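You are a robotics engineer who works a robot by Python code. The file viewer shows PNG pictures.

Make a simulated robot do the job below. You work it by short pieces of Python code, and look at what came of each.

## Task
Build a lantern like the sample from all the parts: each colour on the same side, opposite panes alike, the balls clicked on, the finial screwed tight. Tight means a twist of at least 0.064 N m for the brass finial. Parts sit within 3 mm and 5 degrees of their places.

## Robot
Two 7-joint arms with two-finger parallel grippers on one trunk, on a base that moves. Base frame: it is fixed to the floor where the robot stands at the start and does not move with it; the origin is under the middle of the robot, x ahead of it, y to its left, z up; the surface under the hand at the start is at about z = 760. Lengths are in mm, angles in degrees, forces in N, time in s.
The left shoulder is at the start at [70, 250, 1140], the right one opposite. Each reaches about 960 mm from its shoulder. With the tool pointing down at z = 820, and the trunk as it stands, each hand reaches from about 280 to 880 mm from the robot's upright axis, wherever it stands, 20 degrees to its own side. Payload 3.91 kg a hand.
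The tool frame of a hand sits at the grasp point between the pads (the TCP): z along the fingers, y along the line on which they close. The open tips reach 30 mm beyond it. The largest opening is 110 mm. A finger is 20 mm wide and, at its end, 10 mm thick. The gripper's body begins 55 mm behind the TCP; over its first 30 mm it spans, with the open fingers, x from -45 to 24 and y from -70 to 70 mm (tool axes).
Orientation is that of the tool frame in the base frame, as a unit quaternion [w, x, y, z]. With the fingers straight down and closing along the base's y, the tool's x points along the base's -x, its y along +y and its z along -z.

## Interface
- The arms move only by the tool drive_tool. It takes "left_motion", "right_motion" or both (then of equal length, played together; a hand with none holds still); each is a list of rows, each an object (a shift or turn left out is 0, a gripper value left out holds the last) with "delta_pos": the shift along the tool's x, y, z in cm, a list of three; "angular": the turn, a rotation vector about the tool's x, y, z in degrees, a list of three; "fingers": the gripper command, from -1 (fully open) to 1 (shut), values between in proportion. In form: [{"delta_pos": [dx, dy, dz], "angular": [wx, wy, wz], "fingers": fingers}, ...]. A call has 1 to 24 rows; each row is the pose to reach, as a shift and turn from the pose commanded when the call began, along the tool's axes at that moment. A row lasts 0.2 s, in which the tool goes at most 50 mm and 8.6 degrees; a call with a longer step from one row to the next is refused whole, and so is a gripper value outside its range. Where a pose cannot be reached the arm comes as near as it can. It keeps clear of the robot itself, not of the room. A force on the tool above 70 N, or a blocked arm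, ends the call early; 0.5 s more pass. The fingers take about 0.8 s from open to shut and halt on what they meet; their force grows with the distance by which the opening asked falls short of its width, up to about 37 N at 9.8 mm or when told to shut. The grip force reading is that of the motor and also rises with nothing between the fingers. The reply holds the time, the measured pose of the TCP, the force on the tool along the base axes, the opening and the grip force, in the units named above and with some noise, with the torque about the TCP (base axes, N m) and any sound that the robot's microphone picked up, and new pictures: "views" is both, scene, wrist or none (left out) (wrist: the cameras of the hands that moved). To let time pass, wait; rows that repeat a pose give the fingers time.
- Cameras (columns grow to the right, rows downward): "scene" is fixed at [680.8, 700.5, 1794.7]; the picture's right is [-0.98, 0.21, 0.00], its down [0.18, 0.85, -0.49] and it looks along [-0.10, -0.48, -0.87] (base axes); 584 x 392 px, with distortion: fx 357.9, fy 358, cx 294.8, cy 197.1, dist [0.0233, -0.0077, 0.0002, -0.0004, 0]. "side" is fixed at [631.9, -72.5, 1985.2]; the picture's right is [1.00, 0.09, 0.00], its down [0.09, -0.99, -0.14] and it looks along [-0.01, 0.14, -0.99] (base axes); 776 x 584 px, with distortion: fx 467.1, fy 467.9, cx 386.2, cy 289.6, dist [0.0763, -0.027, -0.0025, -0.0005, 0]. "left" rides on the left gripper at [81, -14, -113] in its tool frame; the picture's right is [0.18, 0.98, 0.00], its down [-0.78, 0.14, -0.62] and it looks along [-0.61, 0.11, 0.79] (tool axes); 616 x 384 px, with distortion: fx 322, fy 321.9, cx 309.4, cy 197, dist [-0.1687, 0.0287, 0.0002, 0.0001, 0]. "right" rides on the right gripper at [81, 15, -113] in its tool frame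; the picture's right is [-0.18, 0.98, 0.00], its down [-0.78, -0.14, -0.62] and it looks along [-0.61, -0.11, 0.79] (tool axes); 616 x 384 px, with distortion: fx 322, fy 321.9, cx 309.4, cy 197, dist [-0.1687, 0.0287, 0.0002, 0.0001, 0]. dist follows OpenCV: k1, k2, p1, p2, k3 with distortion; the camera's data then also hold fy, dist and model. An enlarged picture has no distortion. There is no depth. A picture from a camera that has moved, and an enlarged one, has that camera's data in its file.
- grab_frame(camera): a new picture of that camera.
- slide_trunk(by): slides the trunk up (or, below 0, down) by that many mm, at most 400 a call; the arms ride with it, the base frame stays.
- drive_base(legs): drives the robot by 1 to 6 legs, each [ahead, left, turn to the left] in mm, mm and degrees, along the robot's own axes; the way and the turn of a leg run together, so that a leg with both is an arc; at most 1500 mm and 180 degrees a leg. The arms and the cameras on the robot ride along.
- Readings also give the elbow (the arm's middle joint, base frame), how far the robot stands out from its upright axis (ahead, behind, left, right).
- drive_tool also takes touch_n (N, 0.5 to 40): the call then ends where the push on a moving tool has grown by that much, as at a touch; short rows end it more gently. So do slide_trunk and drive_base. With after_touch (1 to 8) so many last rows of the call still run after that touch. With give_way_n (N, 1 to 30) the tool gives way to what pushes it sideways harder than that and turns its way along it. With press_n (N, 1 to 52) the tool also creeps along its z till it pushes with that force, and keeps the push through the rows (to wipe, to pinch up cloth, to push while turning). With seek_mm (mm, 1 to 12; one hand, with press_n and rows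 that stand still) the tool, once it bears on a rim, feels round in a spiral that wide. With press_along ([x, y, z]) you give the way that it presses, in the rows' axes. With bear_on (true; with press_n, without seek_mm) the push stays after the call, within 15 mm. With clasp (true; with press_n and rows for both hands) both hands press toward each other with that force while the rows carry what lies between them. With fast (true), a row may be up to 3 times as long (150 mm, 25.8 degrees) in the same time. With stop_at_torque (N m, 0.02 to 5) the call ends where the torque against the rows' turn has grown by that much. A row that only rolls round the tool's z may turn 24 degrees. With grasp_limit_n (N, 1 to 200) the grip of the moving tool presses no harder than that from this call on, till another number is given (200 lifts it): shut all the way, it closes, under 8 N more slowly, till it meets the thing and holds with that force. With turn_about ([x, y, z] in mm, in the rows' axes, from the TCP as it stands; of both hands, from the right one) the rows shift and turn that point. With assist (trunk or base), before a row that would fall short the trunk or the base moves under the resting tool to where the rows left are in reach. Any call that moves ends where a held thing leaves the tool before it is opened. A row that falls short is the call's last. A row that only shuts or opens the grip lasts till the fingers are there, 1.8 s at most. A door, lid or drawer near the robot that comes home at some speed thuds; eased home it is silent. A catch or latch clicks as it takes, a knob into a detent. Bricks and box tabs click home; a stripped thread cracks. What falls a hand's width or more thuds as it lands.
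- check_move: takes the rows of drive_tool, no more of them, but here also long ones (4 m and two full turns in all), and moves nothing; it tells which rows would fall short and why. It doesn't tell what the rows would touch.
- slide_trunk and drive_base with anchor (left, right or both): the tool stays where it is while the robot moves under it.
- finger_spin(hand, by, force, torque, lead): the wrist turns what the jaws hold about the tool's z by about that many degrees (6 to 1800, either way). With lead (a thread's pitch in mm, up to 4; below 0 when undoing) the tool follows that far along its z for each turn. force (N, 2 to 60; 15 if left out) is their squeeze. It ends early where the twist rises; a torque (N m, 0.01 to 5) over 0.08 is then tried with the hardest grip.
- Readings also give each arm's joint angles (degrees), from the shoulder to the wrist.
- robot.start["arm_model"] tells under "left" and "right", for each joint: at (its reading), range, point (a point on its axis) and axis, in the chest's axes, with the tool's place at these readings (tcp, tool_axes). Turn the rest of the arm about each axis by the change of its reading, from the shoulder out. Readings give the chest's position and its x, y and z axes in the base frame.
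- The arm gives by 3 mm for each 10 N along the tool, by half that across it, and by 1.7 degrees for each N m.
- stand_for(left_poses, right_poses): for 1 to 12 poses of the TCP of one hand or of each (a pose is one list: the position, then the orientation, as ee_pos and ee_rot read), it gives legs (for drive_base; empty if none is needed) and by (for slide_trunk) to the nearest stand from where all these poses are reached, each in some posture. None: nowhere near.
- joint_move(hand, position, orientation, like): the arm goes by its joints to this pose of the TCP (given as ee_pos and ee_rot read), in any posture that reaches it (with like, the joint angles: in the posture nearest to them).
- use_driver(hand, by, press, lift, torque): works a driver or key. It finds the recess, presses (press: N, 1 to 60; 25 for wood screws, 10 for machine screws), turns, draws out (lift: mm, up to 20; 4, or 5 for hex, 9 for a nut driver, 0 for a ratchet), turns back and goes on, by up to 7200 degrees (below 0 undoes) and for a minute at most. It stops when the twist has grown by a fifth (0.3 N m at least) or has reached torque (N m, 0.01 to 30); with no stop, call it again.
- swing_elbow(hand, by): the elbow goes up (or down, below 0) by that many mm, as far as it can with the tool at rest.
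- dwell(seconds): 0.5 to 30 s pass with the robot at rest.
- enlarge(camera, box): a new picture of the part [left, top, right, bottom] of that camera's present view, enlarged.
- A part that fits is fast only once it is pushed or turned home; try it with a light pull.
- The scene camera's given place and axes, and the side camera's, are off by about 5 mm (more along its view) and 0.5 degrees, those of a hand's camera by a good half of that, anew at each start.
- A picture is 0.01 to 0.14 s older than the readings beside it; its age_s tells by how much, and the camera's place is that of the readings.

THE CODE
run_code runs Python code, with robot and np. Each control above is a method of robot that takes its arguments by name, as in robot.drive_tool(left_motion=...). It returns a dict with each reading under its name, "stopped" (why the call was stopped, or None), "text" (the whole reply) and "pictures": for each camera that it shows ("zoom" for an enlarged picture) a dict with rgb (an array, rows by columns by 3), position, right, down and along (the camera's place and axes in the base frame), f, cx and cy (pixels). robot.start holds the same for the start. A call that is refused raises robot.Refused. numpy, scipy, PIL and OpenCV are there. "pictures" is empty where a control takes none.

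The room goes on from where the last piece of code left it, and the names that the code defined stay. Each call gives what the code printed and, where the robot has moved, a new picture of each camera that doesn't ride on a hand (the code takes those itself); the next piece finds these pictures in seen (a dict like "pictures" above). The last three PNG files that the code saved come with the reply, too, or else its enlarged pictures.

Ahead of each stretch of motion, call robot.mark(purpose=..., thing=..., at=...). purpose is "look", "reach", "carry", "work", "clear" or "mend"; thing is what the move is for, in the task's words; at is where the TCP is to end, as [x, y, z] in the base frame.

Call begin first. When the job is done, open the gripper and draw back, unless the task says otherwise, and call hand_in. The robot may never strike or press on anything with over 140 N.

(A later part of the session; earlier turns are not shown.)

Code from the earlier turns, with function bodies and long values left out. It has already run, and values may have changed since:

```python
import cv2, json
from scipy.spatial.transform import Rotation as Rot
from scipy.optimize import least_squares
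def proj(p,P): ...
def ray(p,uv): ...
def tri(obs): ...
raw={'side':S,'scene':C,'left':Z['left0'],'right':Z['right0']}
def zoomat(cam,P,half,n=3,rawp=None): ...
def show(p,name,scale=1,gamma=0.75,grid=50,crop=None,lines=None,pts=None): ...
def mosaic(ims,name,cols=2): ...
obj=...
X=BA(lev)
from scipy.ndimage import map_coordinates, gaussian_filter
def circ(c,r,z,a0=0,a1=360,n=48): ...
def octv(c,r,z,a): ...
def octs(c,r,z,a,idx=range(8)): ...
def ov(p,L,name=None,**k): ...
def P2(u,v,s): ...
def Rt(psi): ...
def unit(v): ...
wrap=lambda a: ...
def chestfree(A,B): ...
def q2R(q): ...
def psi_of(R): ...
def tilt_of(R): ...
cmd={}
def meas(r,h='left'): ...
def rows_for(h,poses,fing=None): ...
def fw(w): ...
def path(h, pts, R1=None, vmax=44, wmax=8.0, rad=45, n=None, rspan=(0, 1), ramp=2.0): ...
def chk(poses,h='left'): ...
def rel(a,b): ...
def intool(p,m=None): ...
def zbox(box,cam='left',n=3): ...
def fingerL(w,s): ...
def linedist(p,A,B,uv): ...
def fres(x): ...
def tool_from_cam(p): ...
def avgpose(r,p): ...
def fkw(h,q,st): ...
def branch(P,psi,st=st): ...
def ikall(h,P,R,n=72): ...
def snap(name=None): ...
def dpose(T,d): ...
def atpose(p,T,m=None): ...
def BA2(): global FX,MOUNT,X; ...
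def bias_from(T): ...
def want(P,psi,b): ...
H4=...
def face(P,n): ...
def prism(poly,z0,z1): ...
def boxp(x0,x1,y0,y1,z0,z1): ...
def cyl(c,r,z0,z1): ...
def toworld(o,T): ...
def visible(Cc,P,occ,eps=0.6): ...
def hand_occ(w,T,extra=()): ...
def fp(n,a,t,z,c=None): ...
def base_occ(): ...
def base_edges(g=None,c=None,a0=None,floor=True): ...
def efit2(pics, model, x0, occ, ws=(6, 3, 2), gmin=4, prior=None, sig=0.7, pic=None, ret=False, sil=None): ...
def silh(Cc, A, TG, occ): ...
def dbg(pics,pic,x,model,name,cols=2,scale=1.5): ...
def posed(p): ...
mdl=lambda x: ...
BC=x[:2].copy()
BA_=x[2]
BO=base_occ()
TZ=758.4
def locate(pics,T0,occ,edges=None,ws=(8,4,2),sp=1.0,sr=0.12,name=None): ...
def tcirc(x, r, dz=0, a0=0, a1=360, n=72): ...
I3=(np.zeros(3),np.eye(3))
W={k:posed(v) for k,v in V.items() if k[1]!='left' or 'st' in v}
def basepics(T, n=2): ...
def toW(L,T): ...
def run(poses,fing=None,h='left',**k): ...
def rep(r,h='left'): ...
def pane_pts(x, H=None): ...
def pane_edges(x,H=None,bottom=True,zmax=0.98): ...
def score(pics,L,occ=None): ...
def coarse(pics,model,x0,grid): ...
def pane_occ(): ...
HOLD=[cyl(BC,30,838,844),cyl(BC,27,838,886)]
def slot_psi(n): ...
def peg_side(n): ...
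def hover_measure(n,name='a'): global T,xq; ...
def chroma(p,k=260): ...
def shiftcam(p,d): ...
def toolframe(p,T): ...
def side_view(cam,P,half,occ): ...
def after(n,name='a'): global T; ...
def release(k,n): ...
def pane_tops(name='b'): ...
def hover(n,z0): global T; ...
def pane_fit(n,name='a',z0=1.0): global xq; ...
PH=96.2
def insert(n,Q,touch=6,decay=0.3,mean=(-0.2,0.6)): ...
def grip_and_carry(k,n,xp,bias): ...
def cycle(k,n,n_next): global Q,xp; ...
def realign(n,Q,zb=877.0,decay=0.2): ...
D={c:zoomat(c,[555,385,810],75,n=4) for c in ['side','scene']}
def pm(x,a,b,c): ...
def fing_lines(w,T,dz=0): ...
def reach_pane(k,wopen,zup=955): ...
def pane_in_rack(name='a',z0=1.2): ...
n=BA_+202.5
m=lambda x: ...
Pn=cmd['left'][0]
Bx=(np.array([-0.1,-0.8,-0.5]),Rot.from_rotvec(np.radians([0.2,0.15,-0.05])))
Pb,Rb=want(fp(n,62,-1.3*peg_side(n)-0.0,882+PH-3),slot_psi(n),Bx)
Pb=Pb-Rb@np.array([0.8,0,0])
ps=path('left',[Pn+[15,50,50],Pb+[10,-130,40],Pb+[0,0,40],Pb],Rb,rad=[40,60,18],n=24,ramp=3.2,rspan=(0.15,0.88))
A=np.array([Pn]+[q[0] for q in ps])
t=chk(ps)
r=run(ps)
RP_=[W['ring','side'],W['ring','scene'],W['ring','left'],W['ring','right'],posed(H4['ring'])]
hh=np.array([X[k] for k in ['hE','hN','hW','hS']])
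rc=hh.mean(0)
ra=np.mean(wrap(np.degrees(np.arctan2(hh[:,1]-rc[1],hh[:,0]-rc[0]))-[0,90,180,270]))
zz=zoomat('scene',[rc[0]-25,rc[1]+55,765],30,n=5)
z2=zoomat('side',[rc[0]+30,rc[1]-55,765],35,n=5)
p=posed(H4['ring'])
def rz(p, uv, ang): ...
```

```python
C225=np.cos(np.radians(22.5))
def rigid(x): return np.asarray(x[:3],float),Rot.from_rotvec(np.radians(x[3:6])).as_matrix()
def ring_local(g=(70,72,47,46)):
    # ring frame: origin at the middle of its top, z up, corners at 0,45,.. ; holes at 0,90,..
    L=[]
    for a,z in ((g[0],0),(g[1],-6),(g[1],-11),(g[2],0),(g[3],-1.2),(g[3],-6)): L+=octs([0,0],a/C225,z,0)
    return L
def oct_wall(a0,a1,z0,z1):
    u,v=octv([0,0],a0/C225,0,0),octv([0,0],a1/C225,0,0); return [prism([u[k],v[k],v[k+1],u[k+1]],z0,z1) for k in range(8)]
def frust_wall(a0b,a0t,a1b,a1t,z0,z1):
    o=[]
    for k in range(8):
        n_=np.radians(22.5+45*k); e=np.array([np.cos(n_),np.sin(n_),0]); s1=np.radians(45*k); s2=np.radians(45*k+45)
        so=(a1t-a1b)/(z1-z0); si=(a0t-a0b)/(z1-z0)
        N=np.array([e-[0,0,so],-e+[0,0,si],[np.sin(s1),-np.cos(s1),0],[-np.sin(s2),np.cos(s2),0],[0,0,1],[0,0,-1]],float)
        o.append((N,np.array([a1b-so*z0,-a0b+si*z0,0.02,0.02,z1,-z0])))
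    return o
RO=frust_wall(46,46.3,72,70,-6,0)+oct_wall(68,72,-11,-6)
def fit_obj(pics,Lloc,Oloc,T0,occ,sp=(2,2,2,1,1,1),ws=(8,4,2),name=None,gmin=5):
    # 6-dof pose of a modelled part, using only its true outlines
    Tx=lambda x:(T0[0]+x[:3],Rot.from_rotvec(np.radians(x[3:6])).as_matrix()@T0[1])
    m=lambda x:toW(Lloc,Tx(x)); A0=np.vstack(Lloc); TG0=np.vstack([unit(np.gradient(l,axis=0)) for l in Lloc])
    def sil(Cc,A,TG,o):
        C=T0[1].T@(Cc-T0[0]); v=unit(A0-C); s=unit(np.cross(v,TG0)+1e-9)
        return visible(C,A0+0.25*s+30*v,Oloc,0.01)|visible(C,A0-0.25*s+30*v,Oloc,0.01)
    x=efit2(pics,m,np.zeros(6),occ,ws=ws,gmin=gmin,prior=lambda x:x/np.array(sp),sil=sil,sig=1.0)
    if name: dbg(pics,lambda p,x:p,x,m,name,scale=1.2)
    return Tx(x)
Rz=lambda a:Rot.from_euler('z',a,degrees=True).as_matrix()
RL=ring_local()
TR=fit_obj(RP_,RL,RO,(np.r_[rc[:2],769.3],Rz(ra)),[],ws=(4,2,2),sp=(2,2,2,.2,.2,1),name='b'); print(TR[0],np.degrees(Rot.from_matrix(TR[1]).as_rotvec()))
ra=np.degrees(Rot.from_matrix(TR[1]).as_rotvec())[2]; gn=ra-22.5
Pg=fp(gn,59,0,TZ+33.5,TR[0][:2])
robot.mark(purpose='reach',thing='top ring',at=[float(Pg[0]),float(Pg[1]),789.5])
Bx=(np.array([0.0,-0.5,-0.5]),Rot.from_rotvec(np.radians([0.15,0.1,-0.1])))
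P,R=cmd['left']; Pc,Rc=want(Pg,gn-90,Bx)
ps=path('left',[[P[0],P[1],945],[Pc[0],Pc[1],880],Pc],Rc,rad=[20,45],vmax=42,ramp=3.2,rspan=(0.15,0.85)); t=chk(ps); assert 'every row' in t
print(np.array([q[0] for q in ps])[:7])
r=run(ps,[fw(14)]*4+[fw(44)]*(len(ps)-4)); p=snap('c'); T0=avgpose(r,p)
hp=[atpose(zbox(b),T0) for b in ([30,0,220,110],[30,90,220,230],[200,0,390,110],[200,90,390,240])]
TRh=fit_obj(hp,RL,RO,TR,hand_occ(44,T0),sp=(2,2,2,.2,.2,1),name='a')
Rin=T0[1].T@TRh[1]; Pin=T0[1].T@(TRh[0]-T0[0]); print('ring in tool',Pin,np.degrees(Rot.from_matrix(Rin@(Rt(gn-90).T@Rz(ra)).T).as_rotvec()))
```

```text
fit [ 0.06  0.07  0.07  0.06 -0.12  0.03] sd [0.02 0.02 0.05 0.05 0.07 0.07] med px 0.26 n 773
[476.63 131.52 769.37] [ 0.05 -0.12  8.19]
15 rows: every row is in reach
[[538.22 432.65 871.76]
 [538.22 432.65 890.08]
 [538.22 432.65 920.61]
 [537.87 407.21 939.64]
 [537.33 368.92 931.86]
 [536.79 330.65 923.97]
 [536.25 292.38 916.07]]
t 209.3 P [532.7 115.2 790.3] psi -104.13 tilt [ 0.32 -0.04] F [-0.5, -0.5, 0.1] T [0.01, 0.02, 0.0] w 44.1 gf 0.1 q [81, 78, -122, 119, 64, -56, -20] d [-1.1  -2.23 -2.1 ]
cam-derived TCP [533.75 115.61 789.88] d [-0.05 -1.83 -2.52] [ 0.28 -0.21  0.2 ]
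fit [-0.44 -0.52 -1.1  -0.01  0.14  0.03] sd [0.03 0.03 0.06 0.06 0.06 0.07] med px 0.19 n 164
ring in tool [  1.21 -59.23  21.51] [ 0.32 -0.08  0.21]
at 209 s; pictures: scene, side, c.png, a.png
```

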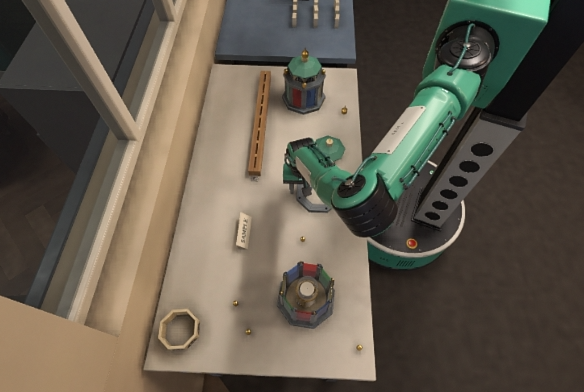

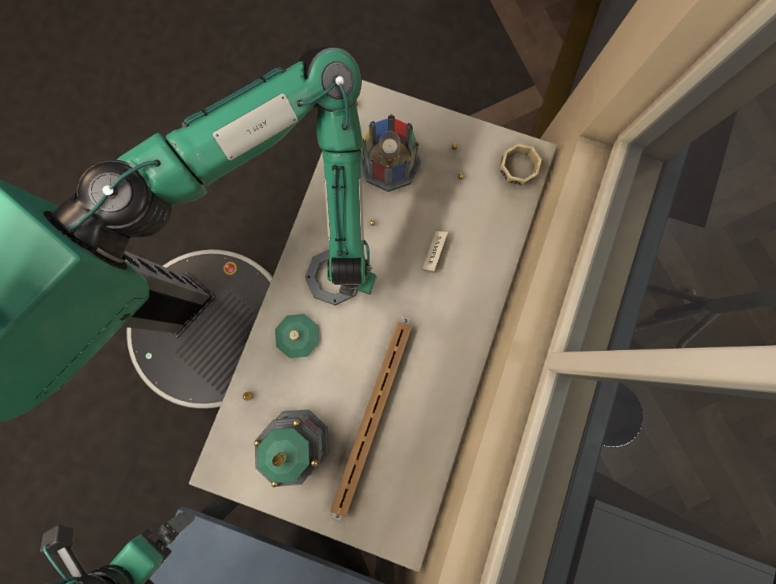

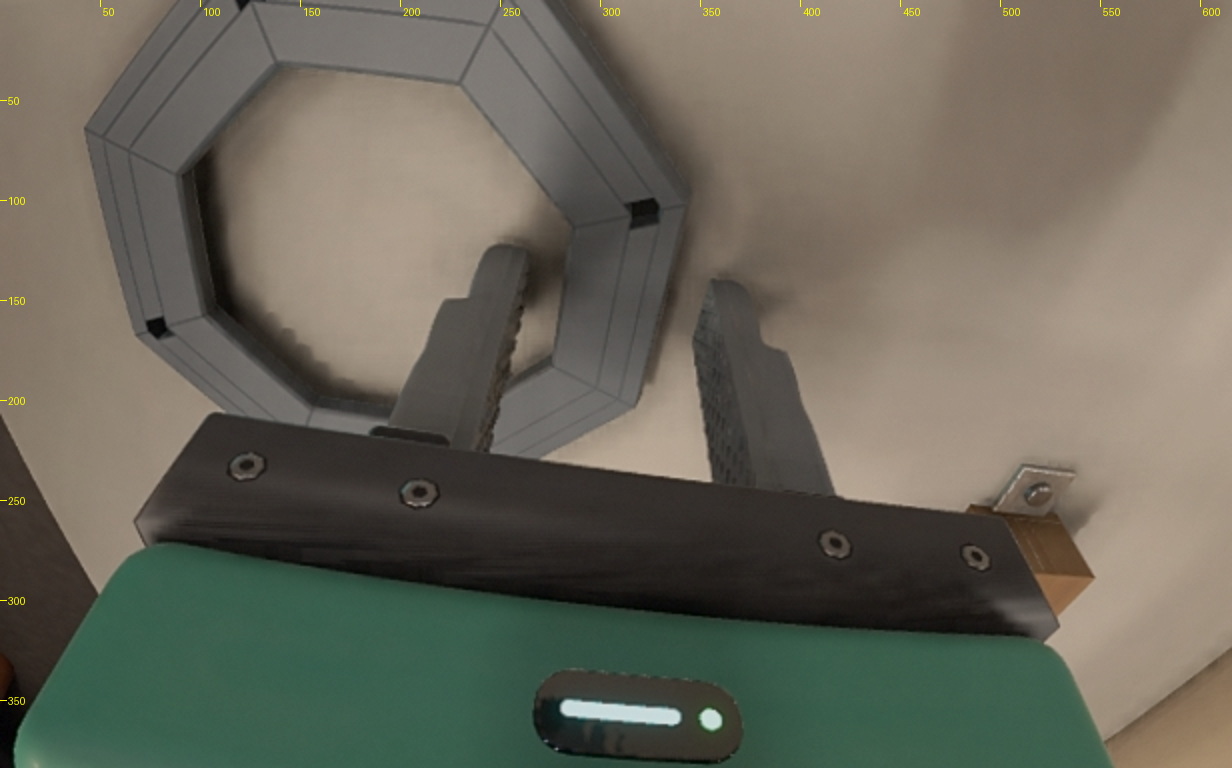

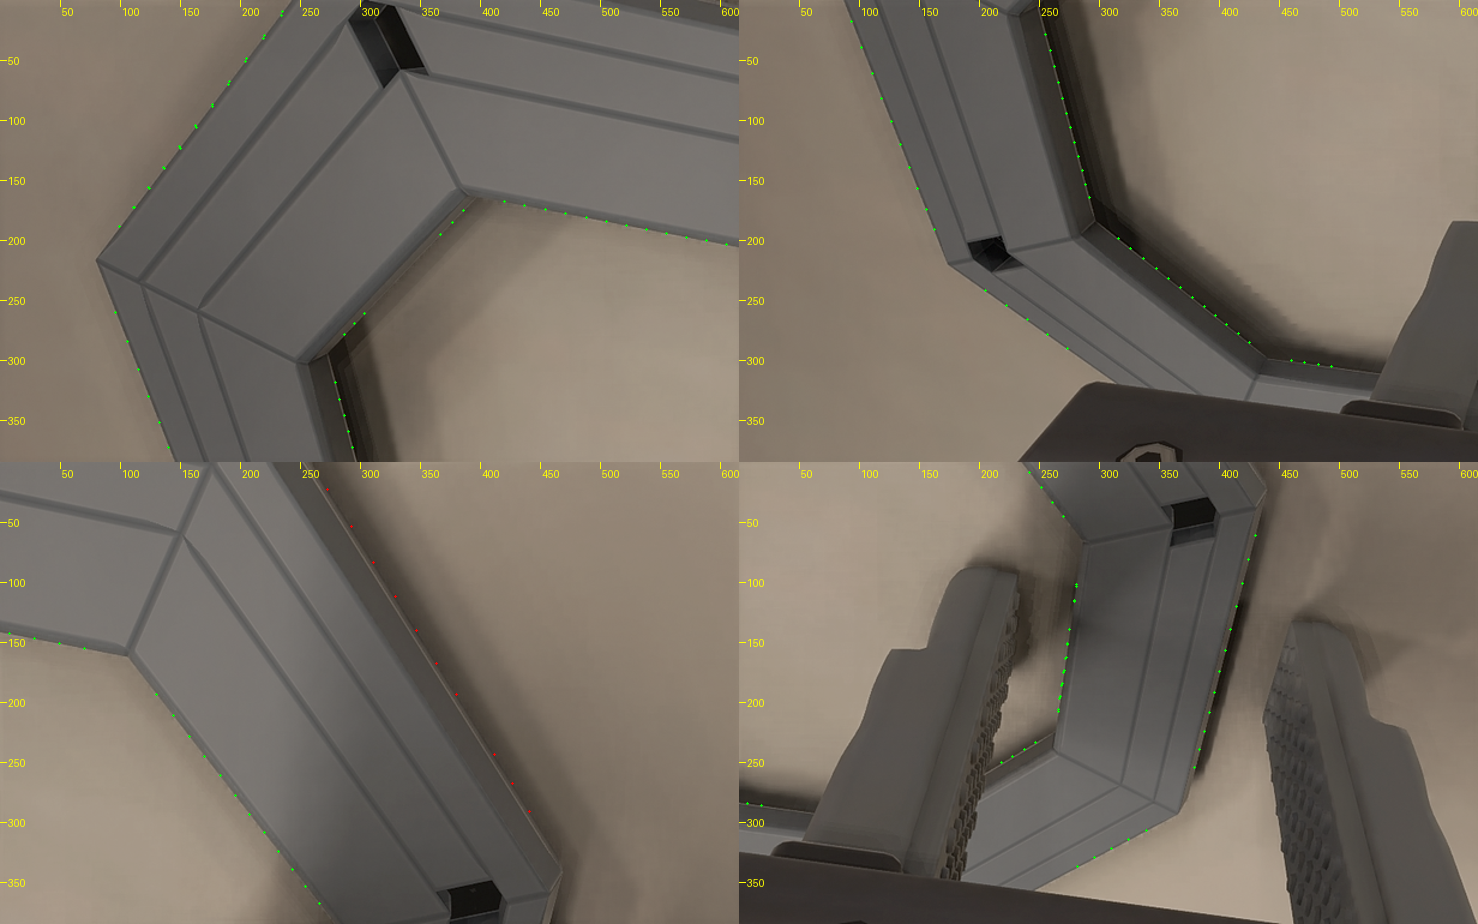

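```python
P,R=cmd['left']; Pn=P+R@np.array([0.8,-0.2,1.1])
r=run([(Pn,R),(Pn,R),(Pn,R)],[fw(34),fw(34),1.0],grasp_limit_n=22); assert 23<r['left_grip_width']<28
gb=BA_-22.5
robot.mark(purpose='carry',thing='top ring onto the pegs',at=[float(v) for v in fp(gb,59,0,900.5)])
Bx=(np.array([0.6,-0.6,-0.3]),Rot.from_rotvec(np.radians([0.15,0.1,-0.05])))
Pb,Rb=want(fp(gb,59,0,901+20.2),gb-90,Bx)
ps=path('left',[Pn+[0,0,120],Pb+[-30,-130,25],Pb+[0,0,25],Pb],Rb,rad=[60,50,12],vmax=34,ramp=3.4,rspan=(0.15,0.85)); t=chk(ps); assert 'every row' in t
print(np.array([q[0] for q in ps]))
r=run(ps); assert r['stopped'] is None
p=snap('c'); T0=avgpose(r,p)
```

```text
t 210.4 P [533.2 115.2 790.7] psi -104.22 tilt [ 0.23 -0.11] F [-0.2, -0.1, 0.3] T [-0.02, -0.12, 0.0] w 25.5 gf 20.4 q [81, 78, -122, 119, 65, -56, -20] d [-0.6  -3.05 -0.6 ]
    ['left_mean force: [-0.04, -0.01, 0.14]']
17 rows: every row is in reach
[[533.8  118.25 796.29]
 [533.8  118.25 811.25]
 [533.8  118.25 836.19]
 [534.8  120.5  869.89]
 [541.98 136.72 898.25]
 [553.72 163.18 915.59]
 [566.91 192.95 924.88]
 [580.46 223.51 930.61]
 [594.01 254.09 936.22]
 [607.08 284.96 941.35]
 [618.15 316.85 944.56]
 [627.51 349.4  946.15]
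 [635.52 382.36 946.5 ]
 [643.14 415.4  946.5 ]
 [648.29 437.72 941.08]
 [648.84 440.11 926.49]
 [648.84 440.11 921.5 ]]
t 214.1 P [650.  439.1 922. ] psi -110.27 tilt [ 0.13 -0.19] F [1.2, 0.5, -1.9] T [-0.04, -0.11, 0.01] w 25.5 gf 20.2 q [95, 111, -109, 93, 87, -75, -92] d [ 1.16 -1.01  0.5 ]
cam-derived TCP [648.99 439.26 920.12] d [ 0.15 -0.86 -1.38] [-0.04 -0.09  0.05]
at 214 s; pictures: scene, side, c.png
```

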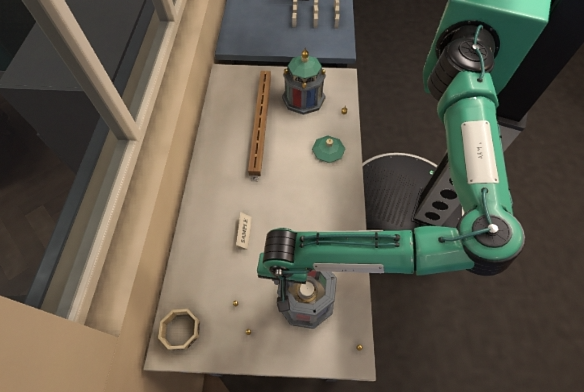

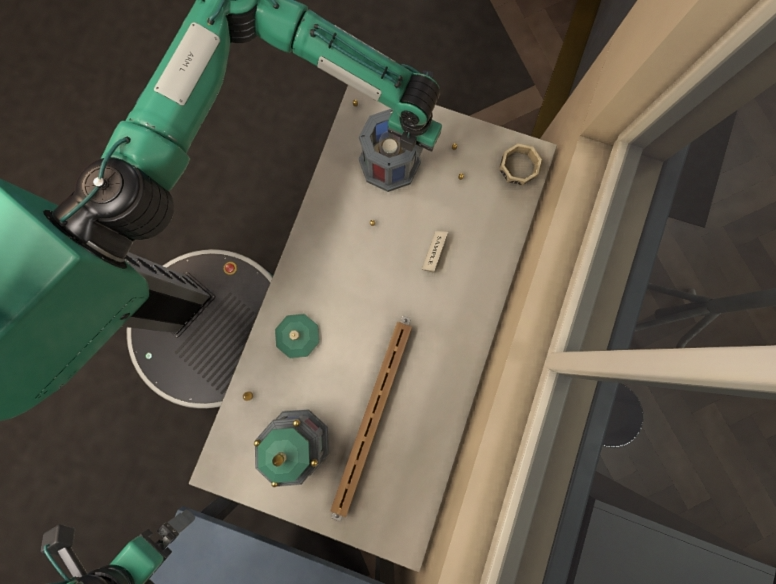

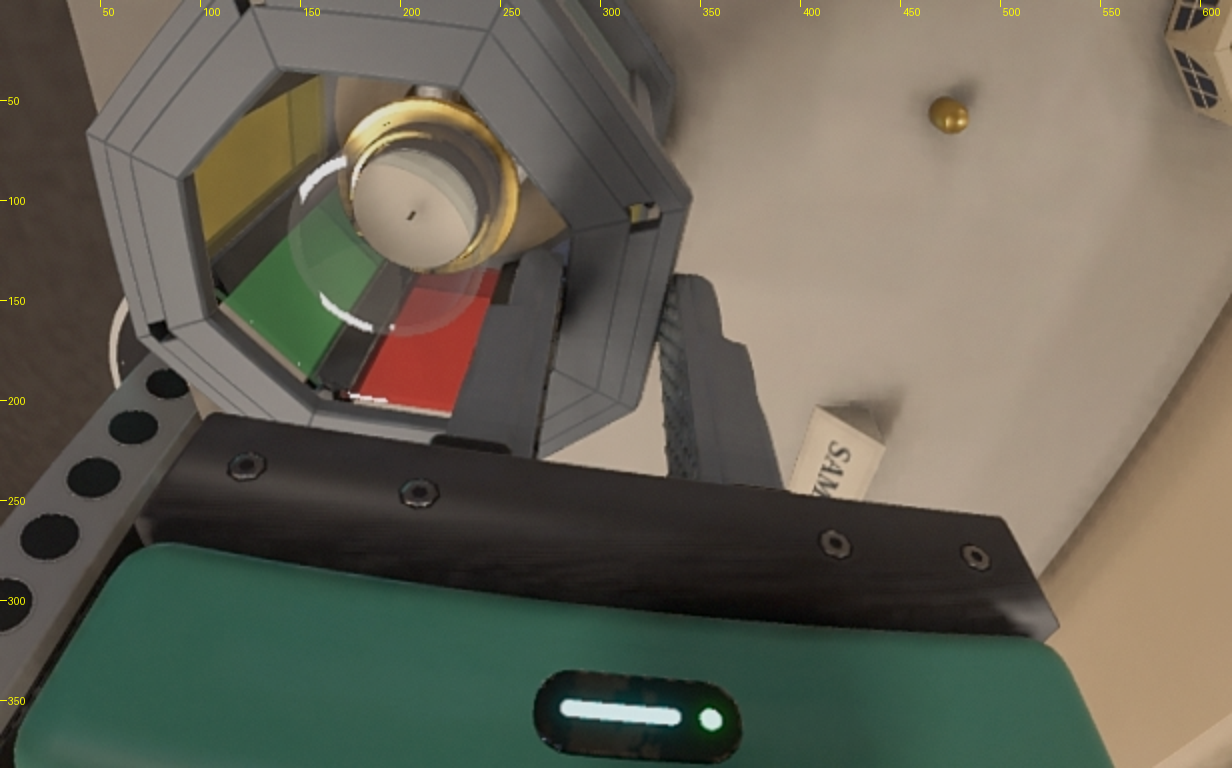

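```python
WR=[cyl([0,0],48,-330,-100),boxp(30,105,-35,10,-150,-100)]
def fixed_views(P,half,occ,cams=('side','scene')):
    return [side_view(c,P,half,occ) for c in cams]
def arm_occ(r):
    # the forearm as a fat box from the wrist to the elbow
    P,R=meas(r); w=P-190*R[:,2]; e=np.array(r['left_elbow']); u=unit(e-w); a=unit(np.cross(u,[0,0,1])); Rr=np.c_[u,a,np.cross(u,a)]
    return [toworld(boxp(-65,np.linalg.norm(e-w)+60,-65,65,-65,65),(w,Rr))]
hp=[intool(zbox(b)) for b in ([30,0,220,110],[30,90,220,230],[200,0,390,110],[200,90,390,240])]
Tin=fit_obj(hp,RL,RO,(np.array([0.4,-59,20.3]),Rt(gn-90).T@Rz(ra)),hand_occ(26,I3),sp=(2,2,2,1.5,1.5,1),name='b')
TRw=(T0[0]+T0[1]@Tin[0],T0[1]@Tin[1]); print('ring by hand',TRw[0],np.degrees(Rot.from_matrix(TRw[1]).as_rotvec()))
HOw=hand_occ(26,T0,WR)+arm_occ(r)
fv=fixed_views([BC[0],BC[1],840],105,BO+HOw+HOLD+[toworld(o,TRw) for o in RO])
TRf=fit_obj(fv,RL,RO,TRw,HOw,sp=(1.5,1.5,1,.3,.3,.3),ws=(5,3,2),name='a'); print('ring by fixed',TRf[0],np.degrees(Rot.from_matrix(TRf[1]).as_rotvec()),'target',BC,BA_)
```

```text
fit [-0.14 -0.02  1.11  0.14 -0.01  0.03] sd [0.03 0.04 0.06 0.06 0.06 0.07] med px 0.25 n 155
ring by hand [594.28 459.78 899.43] [-0.16 -0.03  2.22]
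fit [0.03 0.05] sd [0.03 0.09] med px 0.18 n 113
fit [-0.11 -0.08] sd [0.07 0.1 ] med px 0.26 n 75
fit [ 0.55  0.3   0.18 -0.05 -0.16 -0.11] sd [0.07 0.07 0.18 0.24 0.19 0.16] med px 0.31 n 138
ring by fixed [594.83 460.08 899.61] [-0.21 -0.18  2.11] target [594.12 460.02] 2.1644840375148533
at 214 s; pictures: b.png, a.png
```

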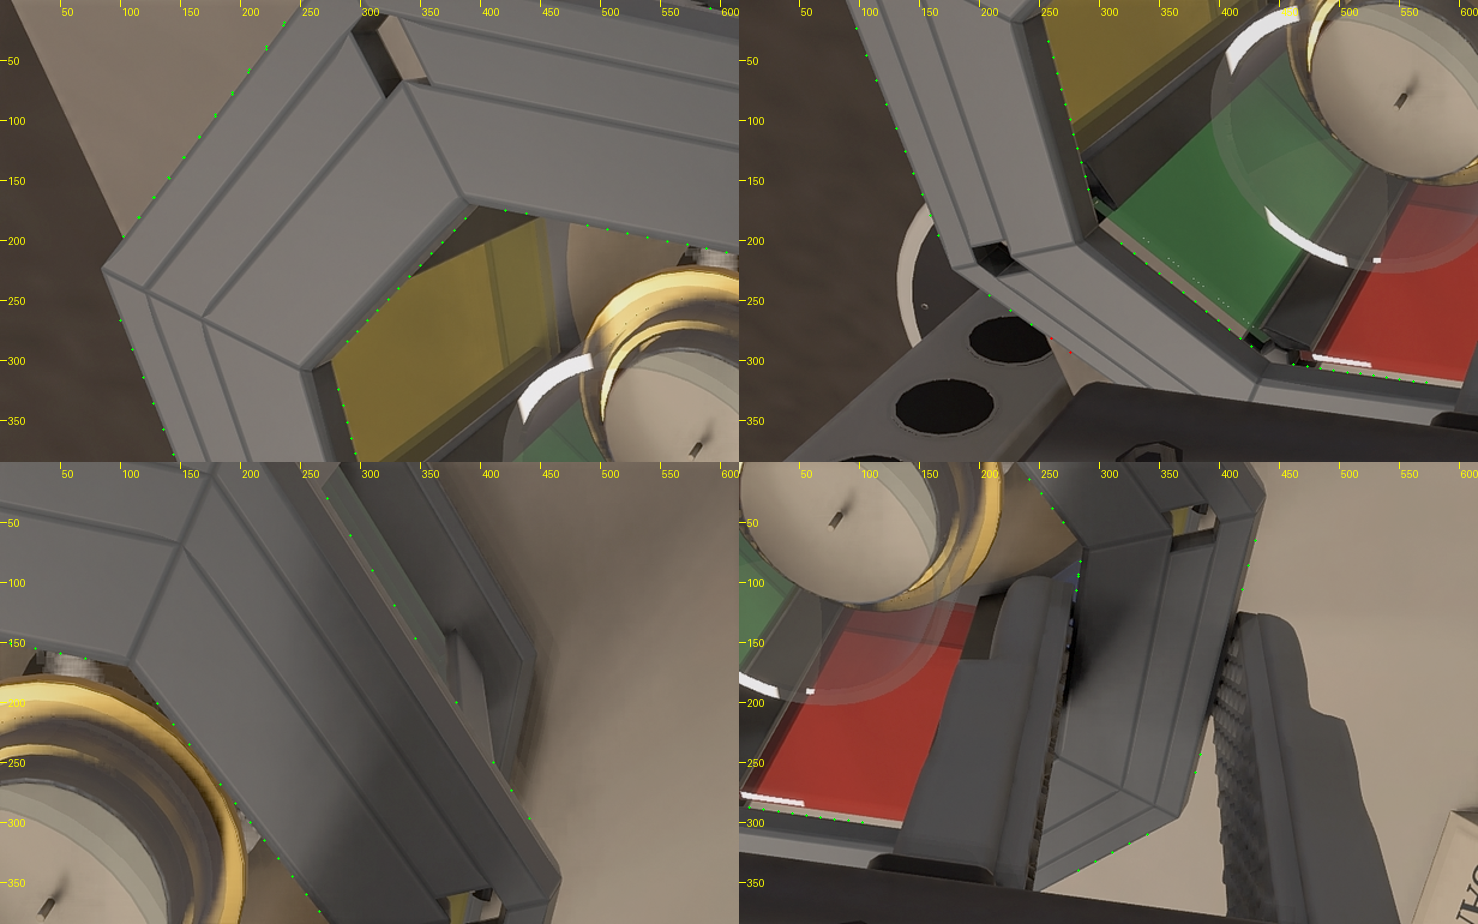

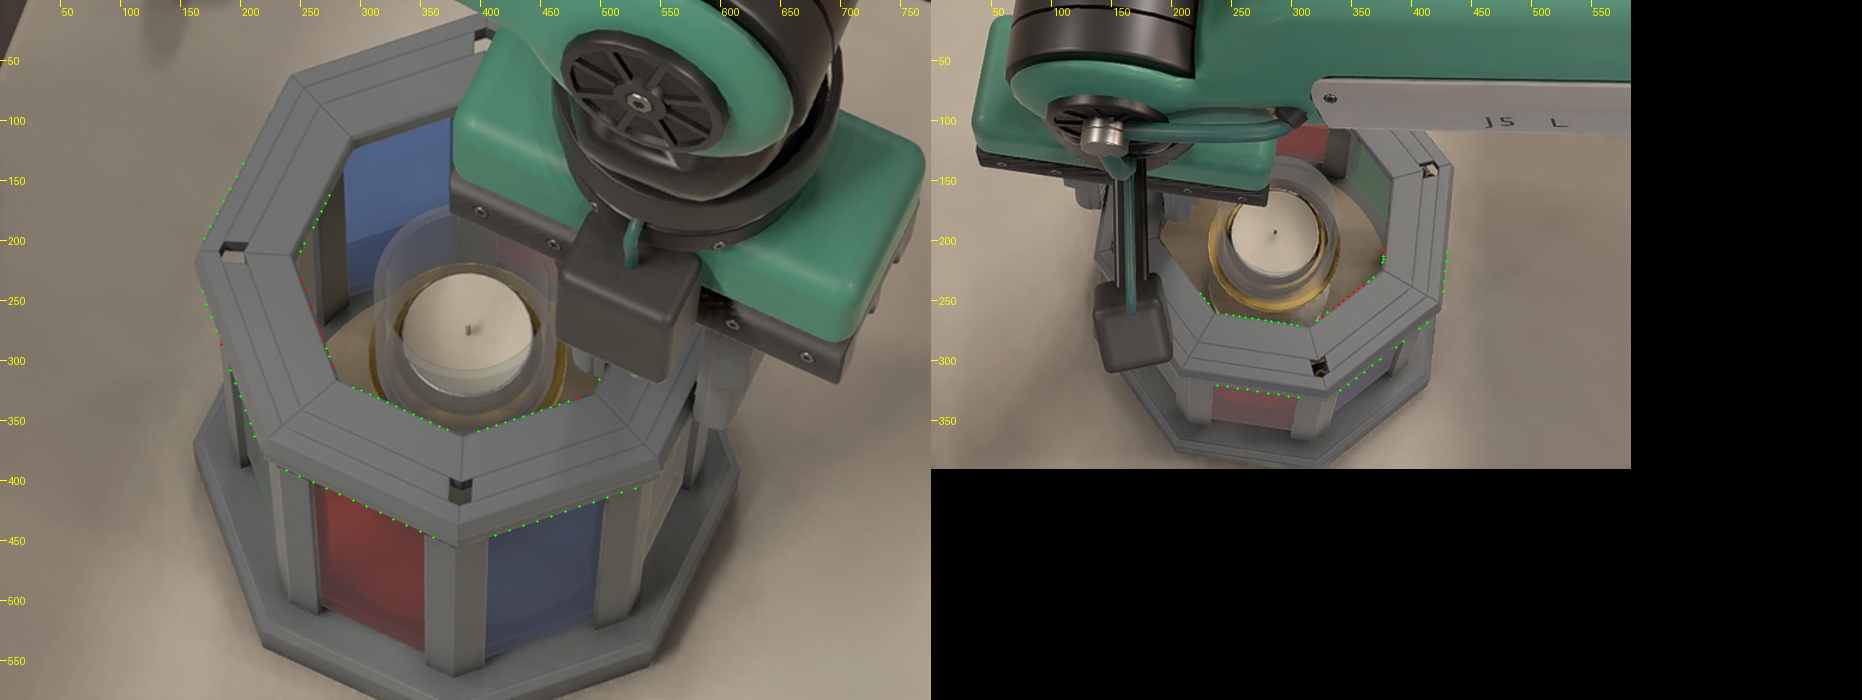

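```python
P,R=cmd['left']; P1=P+[-0.6,0,-2]
r=run([(P1,R)]+[(P1+[0,0,-2.7*k],R) for k in range(1,8)],touch_n=5); p=snap(); T0=avgpose(r,p)
hp=[intool(zbox(b)) for b in ([30,0,220,110],[30,90,220,230],[200,0,390,110],[200,90,390,240])]
Tin=fit_obj(hp,RL,RO,Tin,hand_occ(26,I3),sp=(2,2,2,1.5,1.5,1))
TRw=(T0[0]+T0[1]@Tin[0],T0[1]@Tin[1]); HOw=hand_occ(26,T0,WR)+arm_occ(r)
fv=fixed_views([BC[0],BC[1],830],100,BO+HOw+HOLD+[toworld(o,TRw) for o in RO])
TRf=fit_obj(fv,RL,RO,TRw,HOw,sp=(1.5,1.5,1,.3,.3,.3),ws=(5,3,2),name='a'); print('ring',TRf[0],np.degrees(Rot.from_matrix(TRf[1]).as_rotvec()))
```

```text
t 216.2 P [649.  439.5 901.8] psi -110.27 tilt [ 0.13 -0.19] F [0.5, -0.6, -1.2] T [0.09, -0.06, -0.03] w 25.5 gf 20.6 q [94, 110, -112, 92, 88, -72, -92] d [ 0.76 -0.61  1.2 ]
cam-derived TCP [649.56 439.54 901.62] d [ 1.31 -0.57  1.02] [ 0.04 -0.05 -0.05]
fit [-0.01  0.01 -0.06  0.07  0.01  0.01] sd [0.03 0.04 0.06 0.07 0.07 0.07] med px 0.29 n 151
fit [-0.02  0.02] sd [0.03 0.08] med px 0.23 n 97
fit [-0.07 -0.15] sd [0.08 0.12] med px 0.23 n 45
fit [ 0.12 -0.11  0.1  -0.12 -0.22 -0.01] sd [0.07 0.07 0.18 0.25 0.19 0.17] med px 0.44 n 137
ring [594.2  460.07 880.27] [-0.2  -0.16  2.15]
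at 216 s; pictures: scene, side, a.png
```

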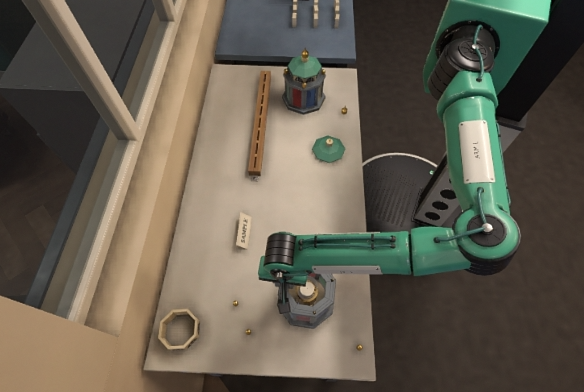

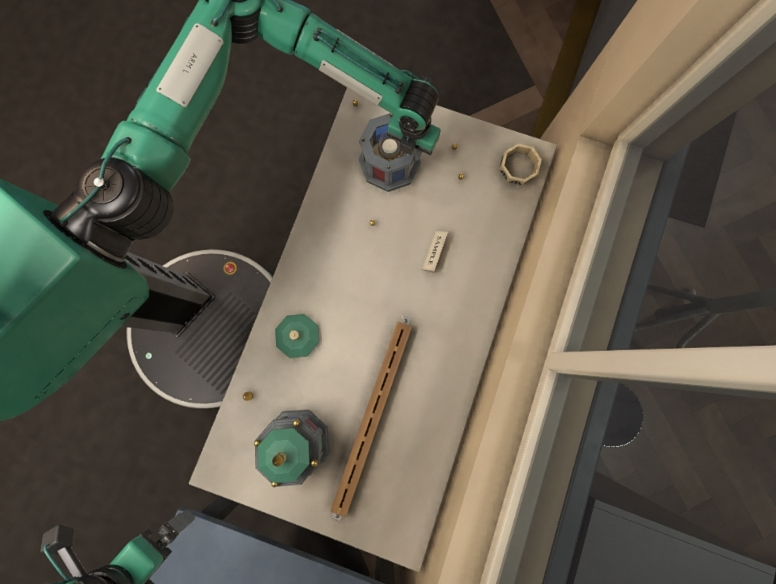

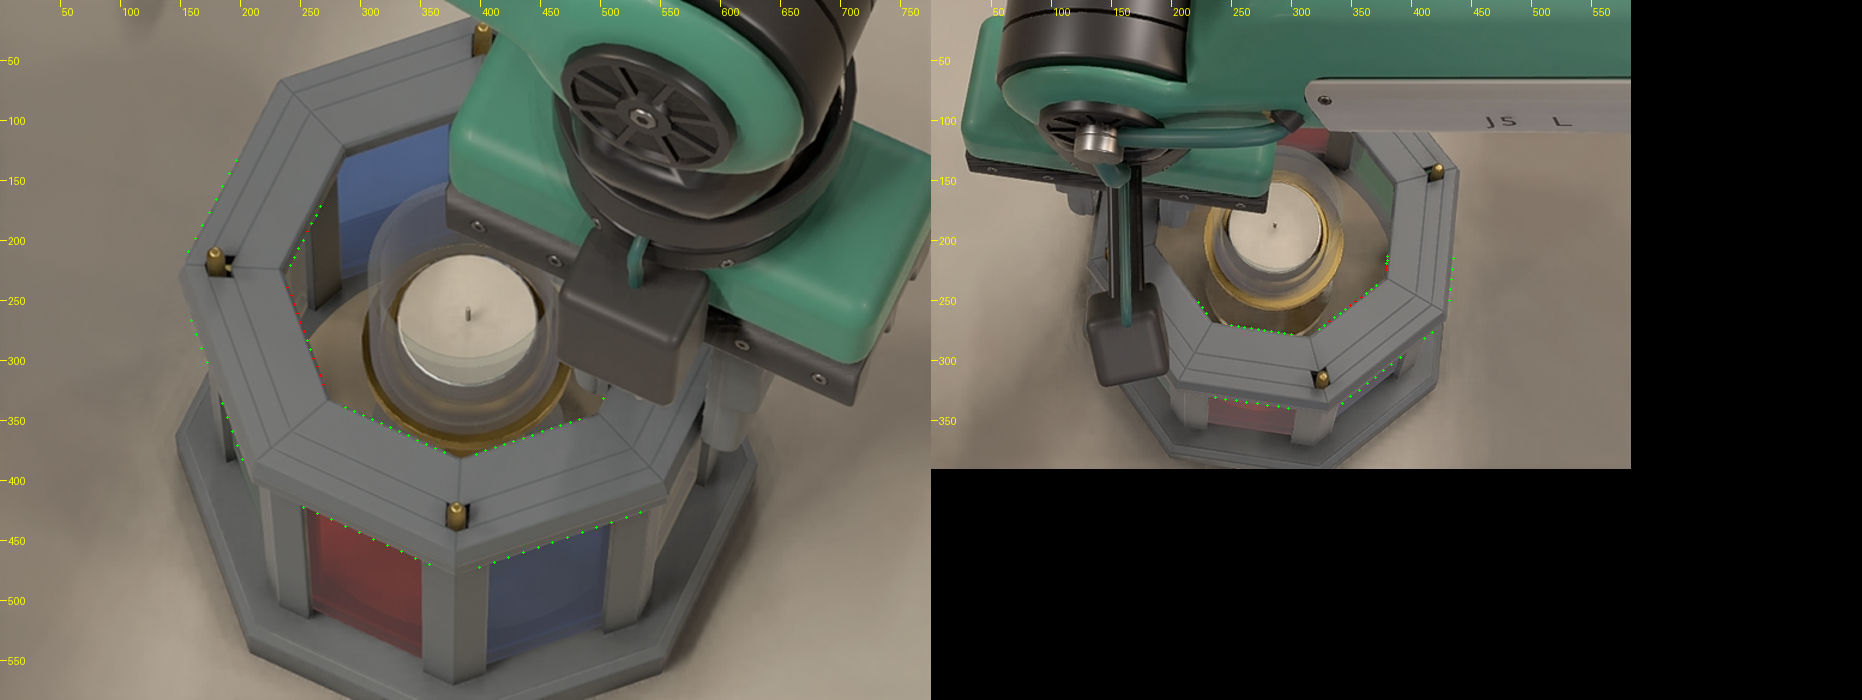

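```python
def blob(p,P):
    uv=proj(p,P)[0]; f=p['rgb'].astype(float); s=(f[...,0]-f[...,2])/(f.sum(2)+20)
    m=(gaussian_filter(s,1.0)>0.16).astype(np.uint8); m=cv2.morphologyEx(m,cv2.MORPH_CLOSE,np.ones((5,5)))
    cs,_=cv2.findContours(m,cv2.RETR_EXTERNAL,cv2.CHAIN_APPROX_NONE); cs=[cv2.convexHull(c) for c in cs if cv2.contourArea(c)>200]
    ce=[np.array([cv2.moments(c)['m10'],cv2.moments(c)['m01']])/cv2.moments(c)['m00'] for c in cs]
    return min(ce,key=lambda c:np.linalg.norm(c-uv))
BALL={}
for k in 'ABCD':
    P0=np.r_[obj['ball'+k][0][:2],766]; o=[(W['ball'+k,c],blob(W['ball'+k,c],P0)) for c in ('side','scene','left')]
    BALL[k],e=tri(o); print(k,BALL[k],e)
robot.mark(purpose='clear',thing='top ring',at=[649,440,935])
r=run([cmd['left']],[fw(33)])
BPSI=-65
def reach_ball(k,zup=945,via=None,bias=None):
    robot.mark(purpose='reach',thing='brass ball',at=[float(BALL[k][0]),float(BALL[k][1]),792.5])
    P,R=cmd['left']; Pc,Rc=want(np.r_[BALL[k][:2],TZ+35.5],BPSI,bias or BB)
    ps=path('left',[[P[0],P[1],zup],[Pc[0],Pc[1],via or 915],Pc],Rc,rad=[15,45],vmax=36,ramp=3.2,rspan=(0.1,0.85)); t=chk(ps); assert 'every row' in t
    A=np.array([q[0] for q in ps]); near=(np.linalg.norm(A[:,:2]-BC,axis=1)<105)&(np.linalg.norm(A[:,:2]-P[:2],axis=1)>1.5); print('lowest tip over lantern',A[near,2].min()-30 if near.any() else None)
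    return run(ps,[None]*3+[fw(28)]*(len(ps)-3))
BB=(np.array([0.6,-0.6,-0.5]),Rot.from_rotvec(np.radians([0.05,0.05,0.0])))
r=reach_ball('C'); p=snap(); zb=zbox([270,100,350,180],n=5); show(zb,'b',scale=2)
fv=fixed_views([BC[0],BC[1],830],100,BO+HOLD+[toworld(o,TRf) for o in RO]+arm_occ(r))
TRs=fit_obj(fv,RL,RO,(np.r_[BC,880.25],Rz(BA_)),arm_occ(r),sp=(1,1,1,.3,.3,.5),ws=(4,3,2),name='a'); print('ring',TRs[0],np.degrees(Rot.from_matrix(TRs[1]).as_rotvec()))
```

```text
A [485.38 615.9  765.22] [0.47, 0.2, 0.45]
B [766.86 516.32 765.75] [0.34, 0.14, 0.31]
C [790.89 433.98 765.69] [0.26, 0.09, 0.22]
D [564.22 284.27 765.58] [0.1, 0.02, 0.09]
t 216.8 P [649.1 439.  901.4] psi -110.27 tilt [ 0.13 -0.19] F [-0.5, 0.4, -0.1] T [0.0, -0.02, -0.02] w 32.5 gf 0.0 q [94, 110, -112, 92, 88, -72, -92] d [ 0.86 -1.11  0.8 ]
    ['left_mean force: [-0.14, 0.1, -1.0]']
12 rows: every row is in reach
lowest tip over lantern 906.284611898591
t 219.8 P [792.5 433.3 796. ] psi -65.25 tilt [ 0.03 -0.16] F [0.0, 0.2, 0.1] T [0.0, 0.03, 0.0] w 27.7 gf 0.0 q [75, 78, -118, 51, 118, -55, -65] d [ 2.21 -1.28  1.6 ]
cam-derived TCP [792.49 433.19 795.15] d [ 2.2  -1.38  0.75] [ 0.06  0.1  -0.15]
fit [-0.08  0.61] sd [0.05 0.34] med px 0.21 n 66
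fit [-0.16 -0.2 ] sd [0.06 0.1 ] med px 0.17 n 69
fit [-0.25  0.58  0.91 -0.15 -0.21 -0.03] sd [0.06 0.07 0.2  0.26 0.2  0.18] med px 0.4 n 161
ring [593.88 460.59 881.16] [-0.15 -0.2   2.14]
at 220 s; pictures: scene, side, b.png, a.png
```

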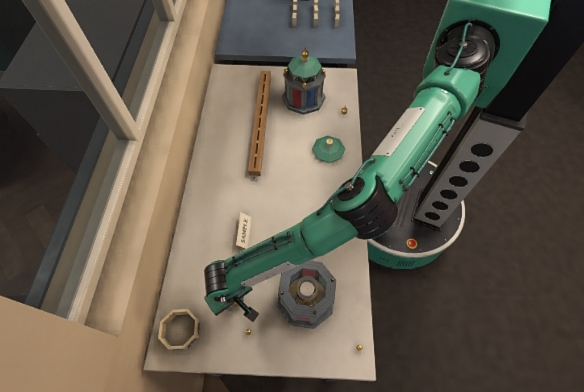

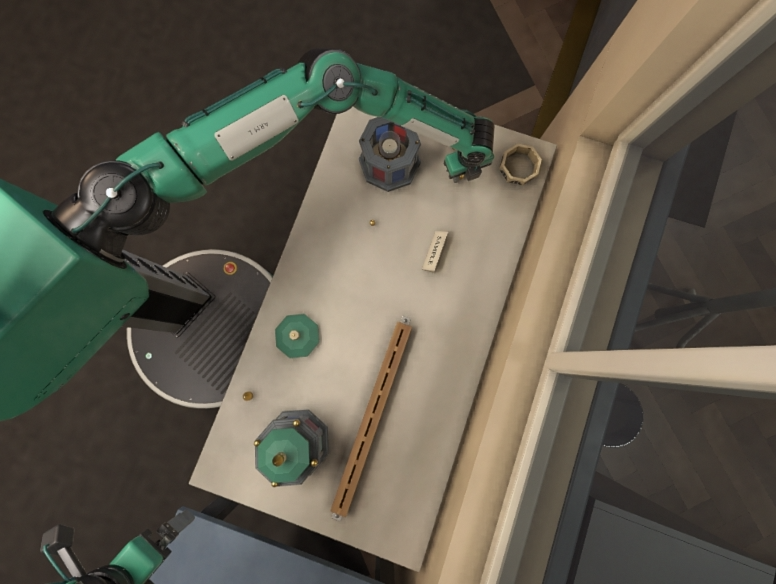

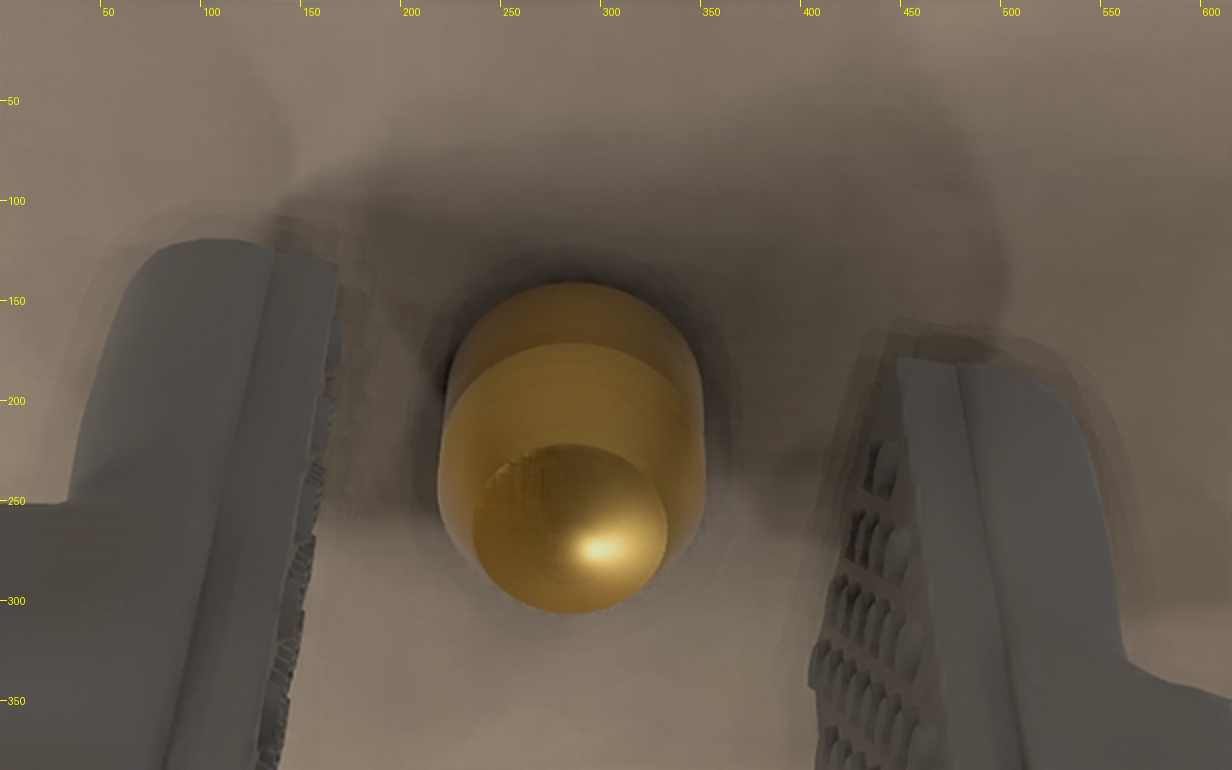

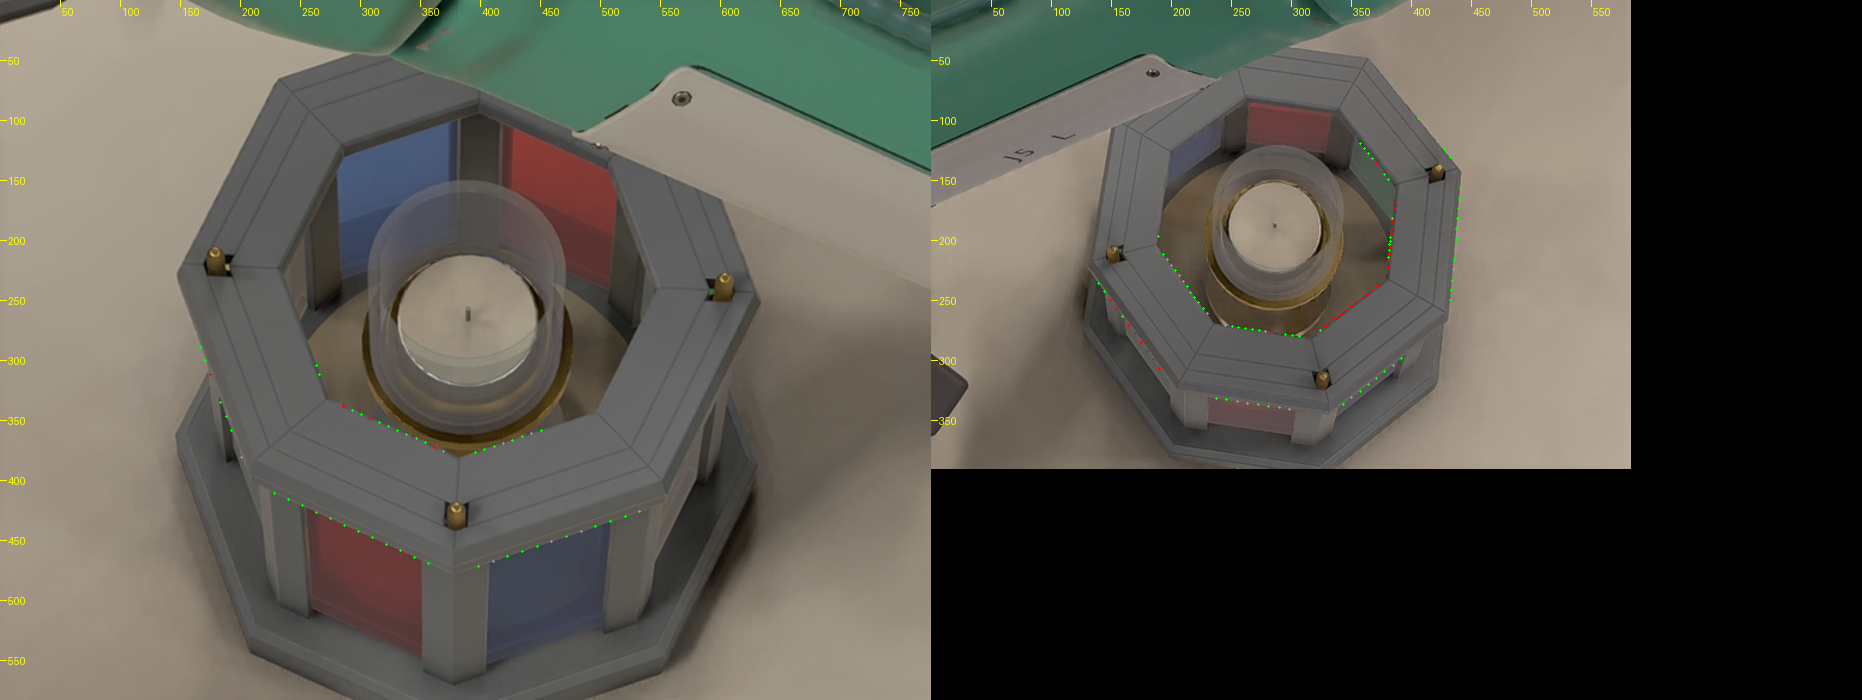

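```python
def hullof(p,P,thr=0.16):
    uv=proj(p,P)[0]; f=p['rgb'].astype(float); s=(f[...,0]-f[...,2])/(f.sum(2)+20)
    m=(gaussian_filter(s,0.8)>thr).astype(np.uint8); m=cv2.morphologyEx(m,cv2.MORPH_CLOSE,np.ones((5,5)))
    cs,_=cv2.findContours(m,cv2.RETR_EXTERNAL,cv2.CHAIN_APPROX_NONE); cs=[cv2.convexHull(c)[:,0].astype(float) for c in cs if cv2.contourArea(c)>200]
    return min(cs,key=lambda c:np.linalg.norm(c.mean(0)-uv))
DIRS=np.array([[np.cos(a),np.sin(a)] for a in np.radians(np.arange(0,360,10))])
T0=avgpose(r,raw['left']); zbw=atpose(zb,T0)
views=[(W['ballD','right'],'D'),(W['ballB','left'],'B'),(W['ballC','left'],'C'),(posed(H4['ring']),'D'),(D['left'],'D'),(W['ballA','side'],'A'),(W['ballD','scene'],'D'),(zbw,'C')]
HU=[hullof(p,BALL[k],0.15) for p,k in views]
def prof(g): return [(g[0],0),(g[1],g[2]),(g[3],g[4]),(g[5],g[6]),(0.05,g[7])]
def res(x):
    g=x[:8]; out=[]
    for i,((p,k),h) in enumerate(zip(views,HU)):
        c=BALL[k][:2]+x[8+2*i:10+2*i]; A=np.vstack([circ(c,a,TZ+b,n=40) for a,b in prof(g)])
        out+=list(((proj(p,A)@DIRS.T).max(0)-(h@DIRS.T).max(0)-0.4)*(0.5 if i==7 else 1))
    p=zbw; c=BALL['C'][:2]+x[-2:]
    out+=list((proj(p,circ(c,g[5],TZ+g[6],n=60))@DIRS[::9].T).max(0)-np.array([P2(668,0,2)[0],P2(0,614,2)[1],-P2(472,0,2)[0],-P2(0,443,2)[1]]))
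    out.append((proj(p,circ(c,g[3],TZ+g[4],n=60))[:,1].min()-P2(0,343,2)[1]))
    return np.r_[out,x[8:]/2,(g-[6,7,3,7,10,5,15,17])/3]
s=least_squares(res,np.r_[6,7,3,7,10,5,15,17,np.zeros(16)],loss='soft_l1'); BG=s.x[:8]; print(BG,s.x[8:],np.abs(s.fun).mean())
c=BALL['C'][:2]+s.x[-2:]; print('ball in tool',T0[1].T@(np.r_[c,TZ]-T0[0]))
mosaic([ov(p,[circ(BALL[k][:2]+s.x[8+2*i:10+2*i],a,TZ+b) for a,b in prof(BG)],scale=3 if i<7 else 1.5,crop=tuple(int(v) for v in np.r_[proj(p,BALL[k])[0]-(60 if i<7 else 120),proj(p,BALL[k])[0]+(60 if i<7 else 120)]),grid=0) for i,(p,k) in enumerate(views)],'a',cols=4)
```

```text
[ 5.69  6.61  1.76  7.17 11.08  5.01 16.91 17.  ] [-0.19 -0.57 -0.3   0.11 -0.41  0.12 -0.13  0.28 -0.14  0.06  0.2  -1.14  0.07  0.21 -0.24  0.46] 0.33324603768858707
ball in tool [ 1.89 -1.15 37.17]
at 220 s; pictures: a.png
```

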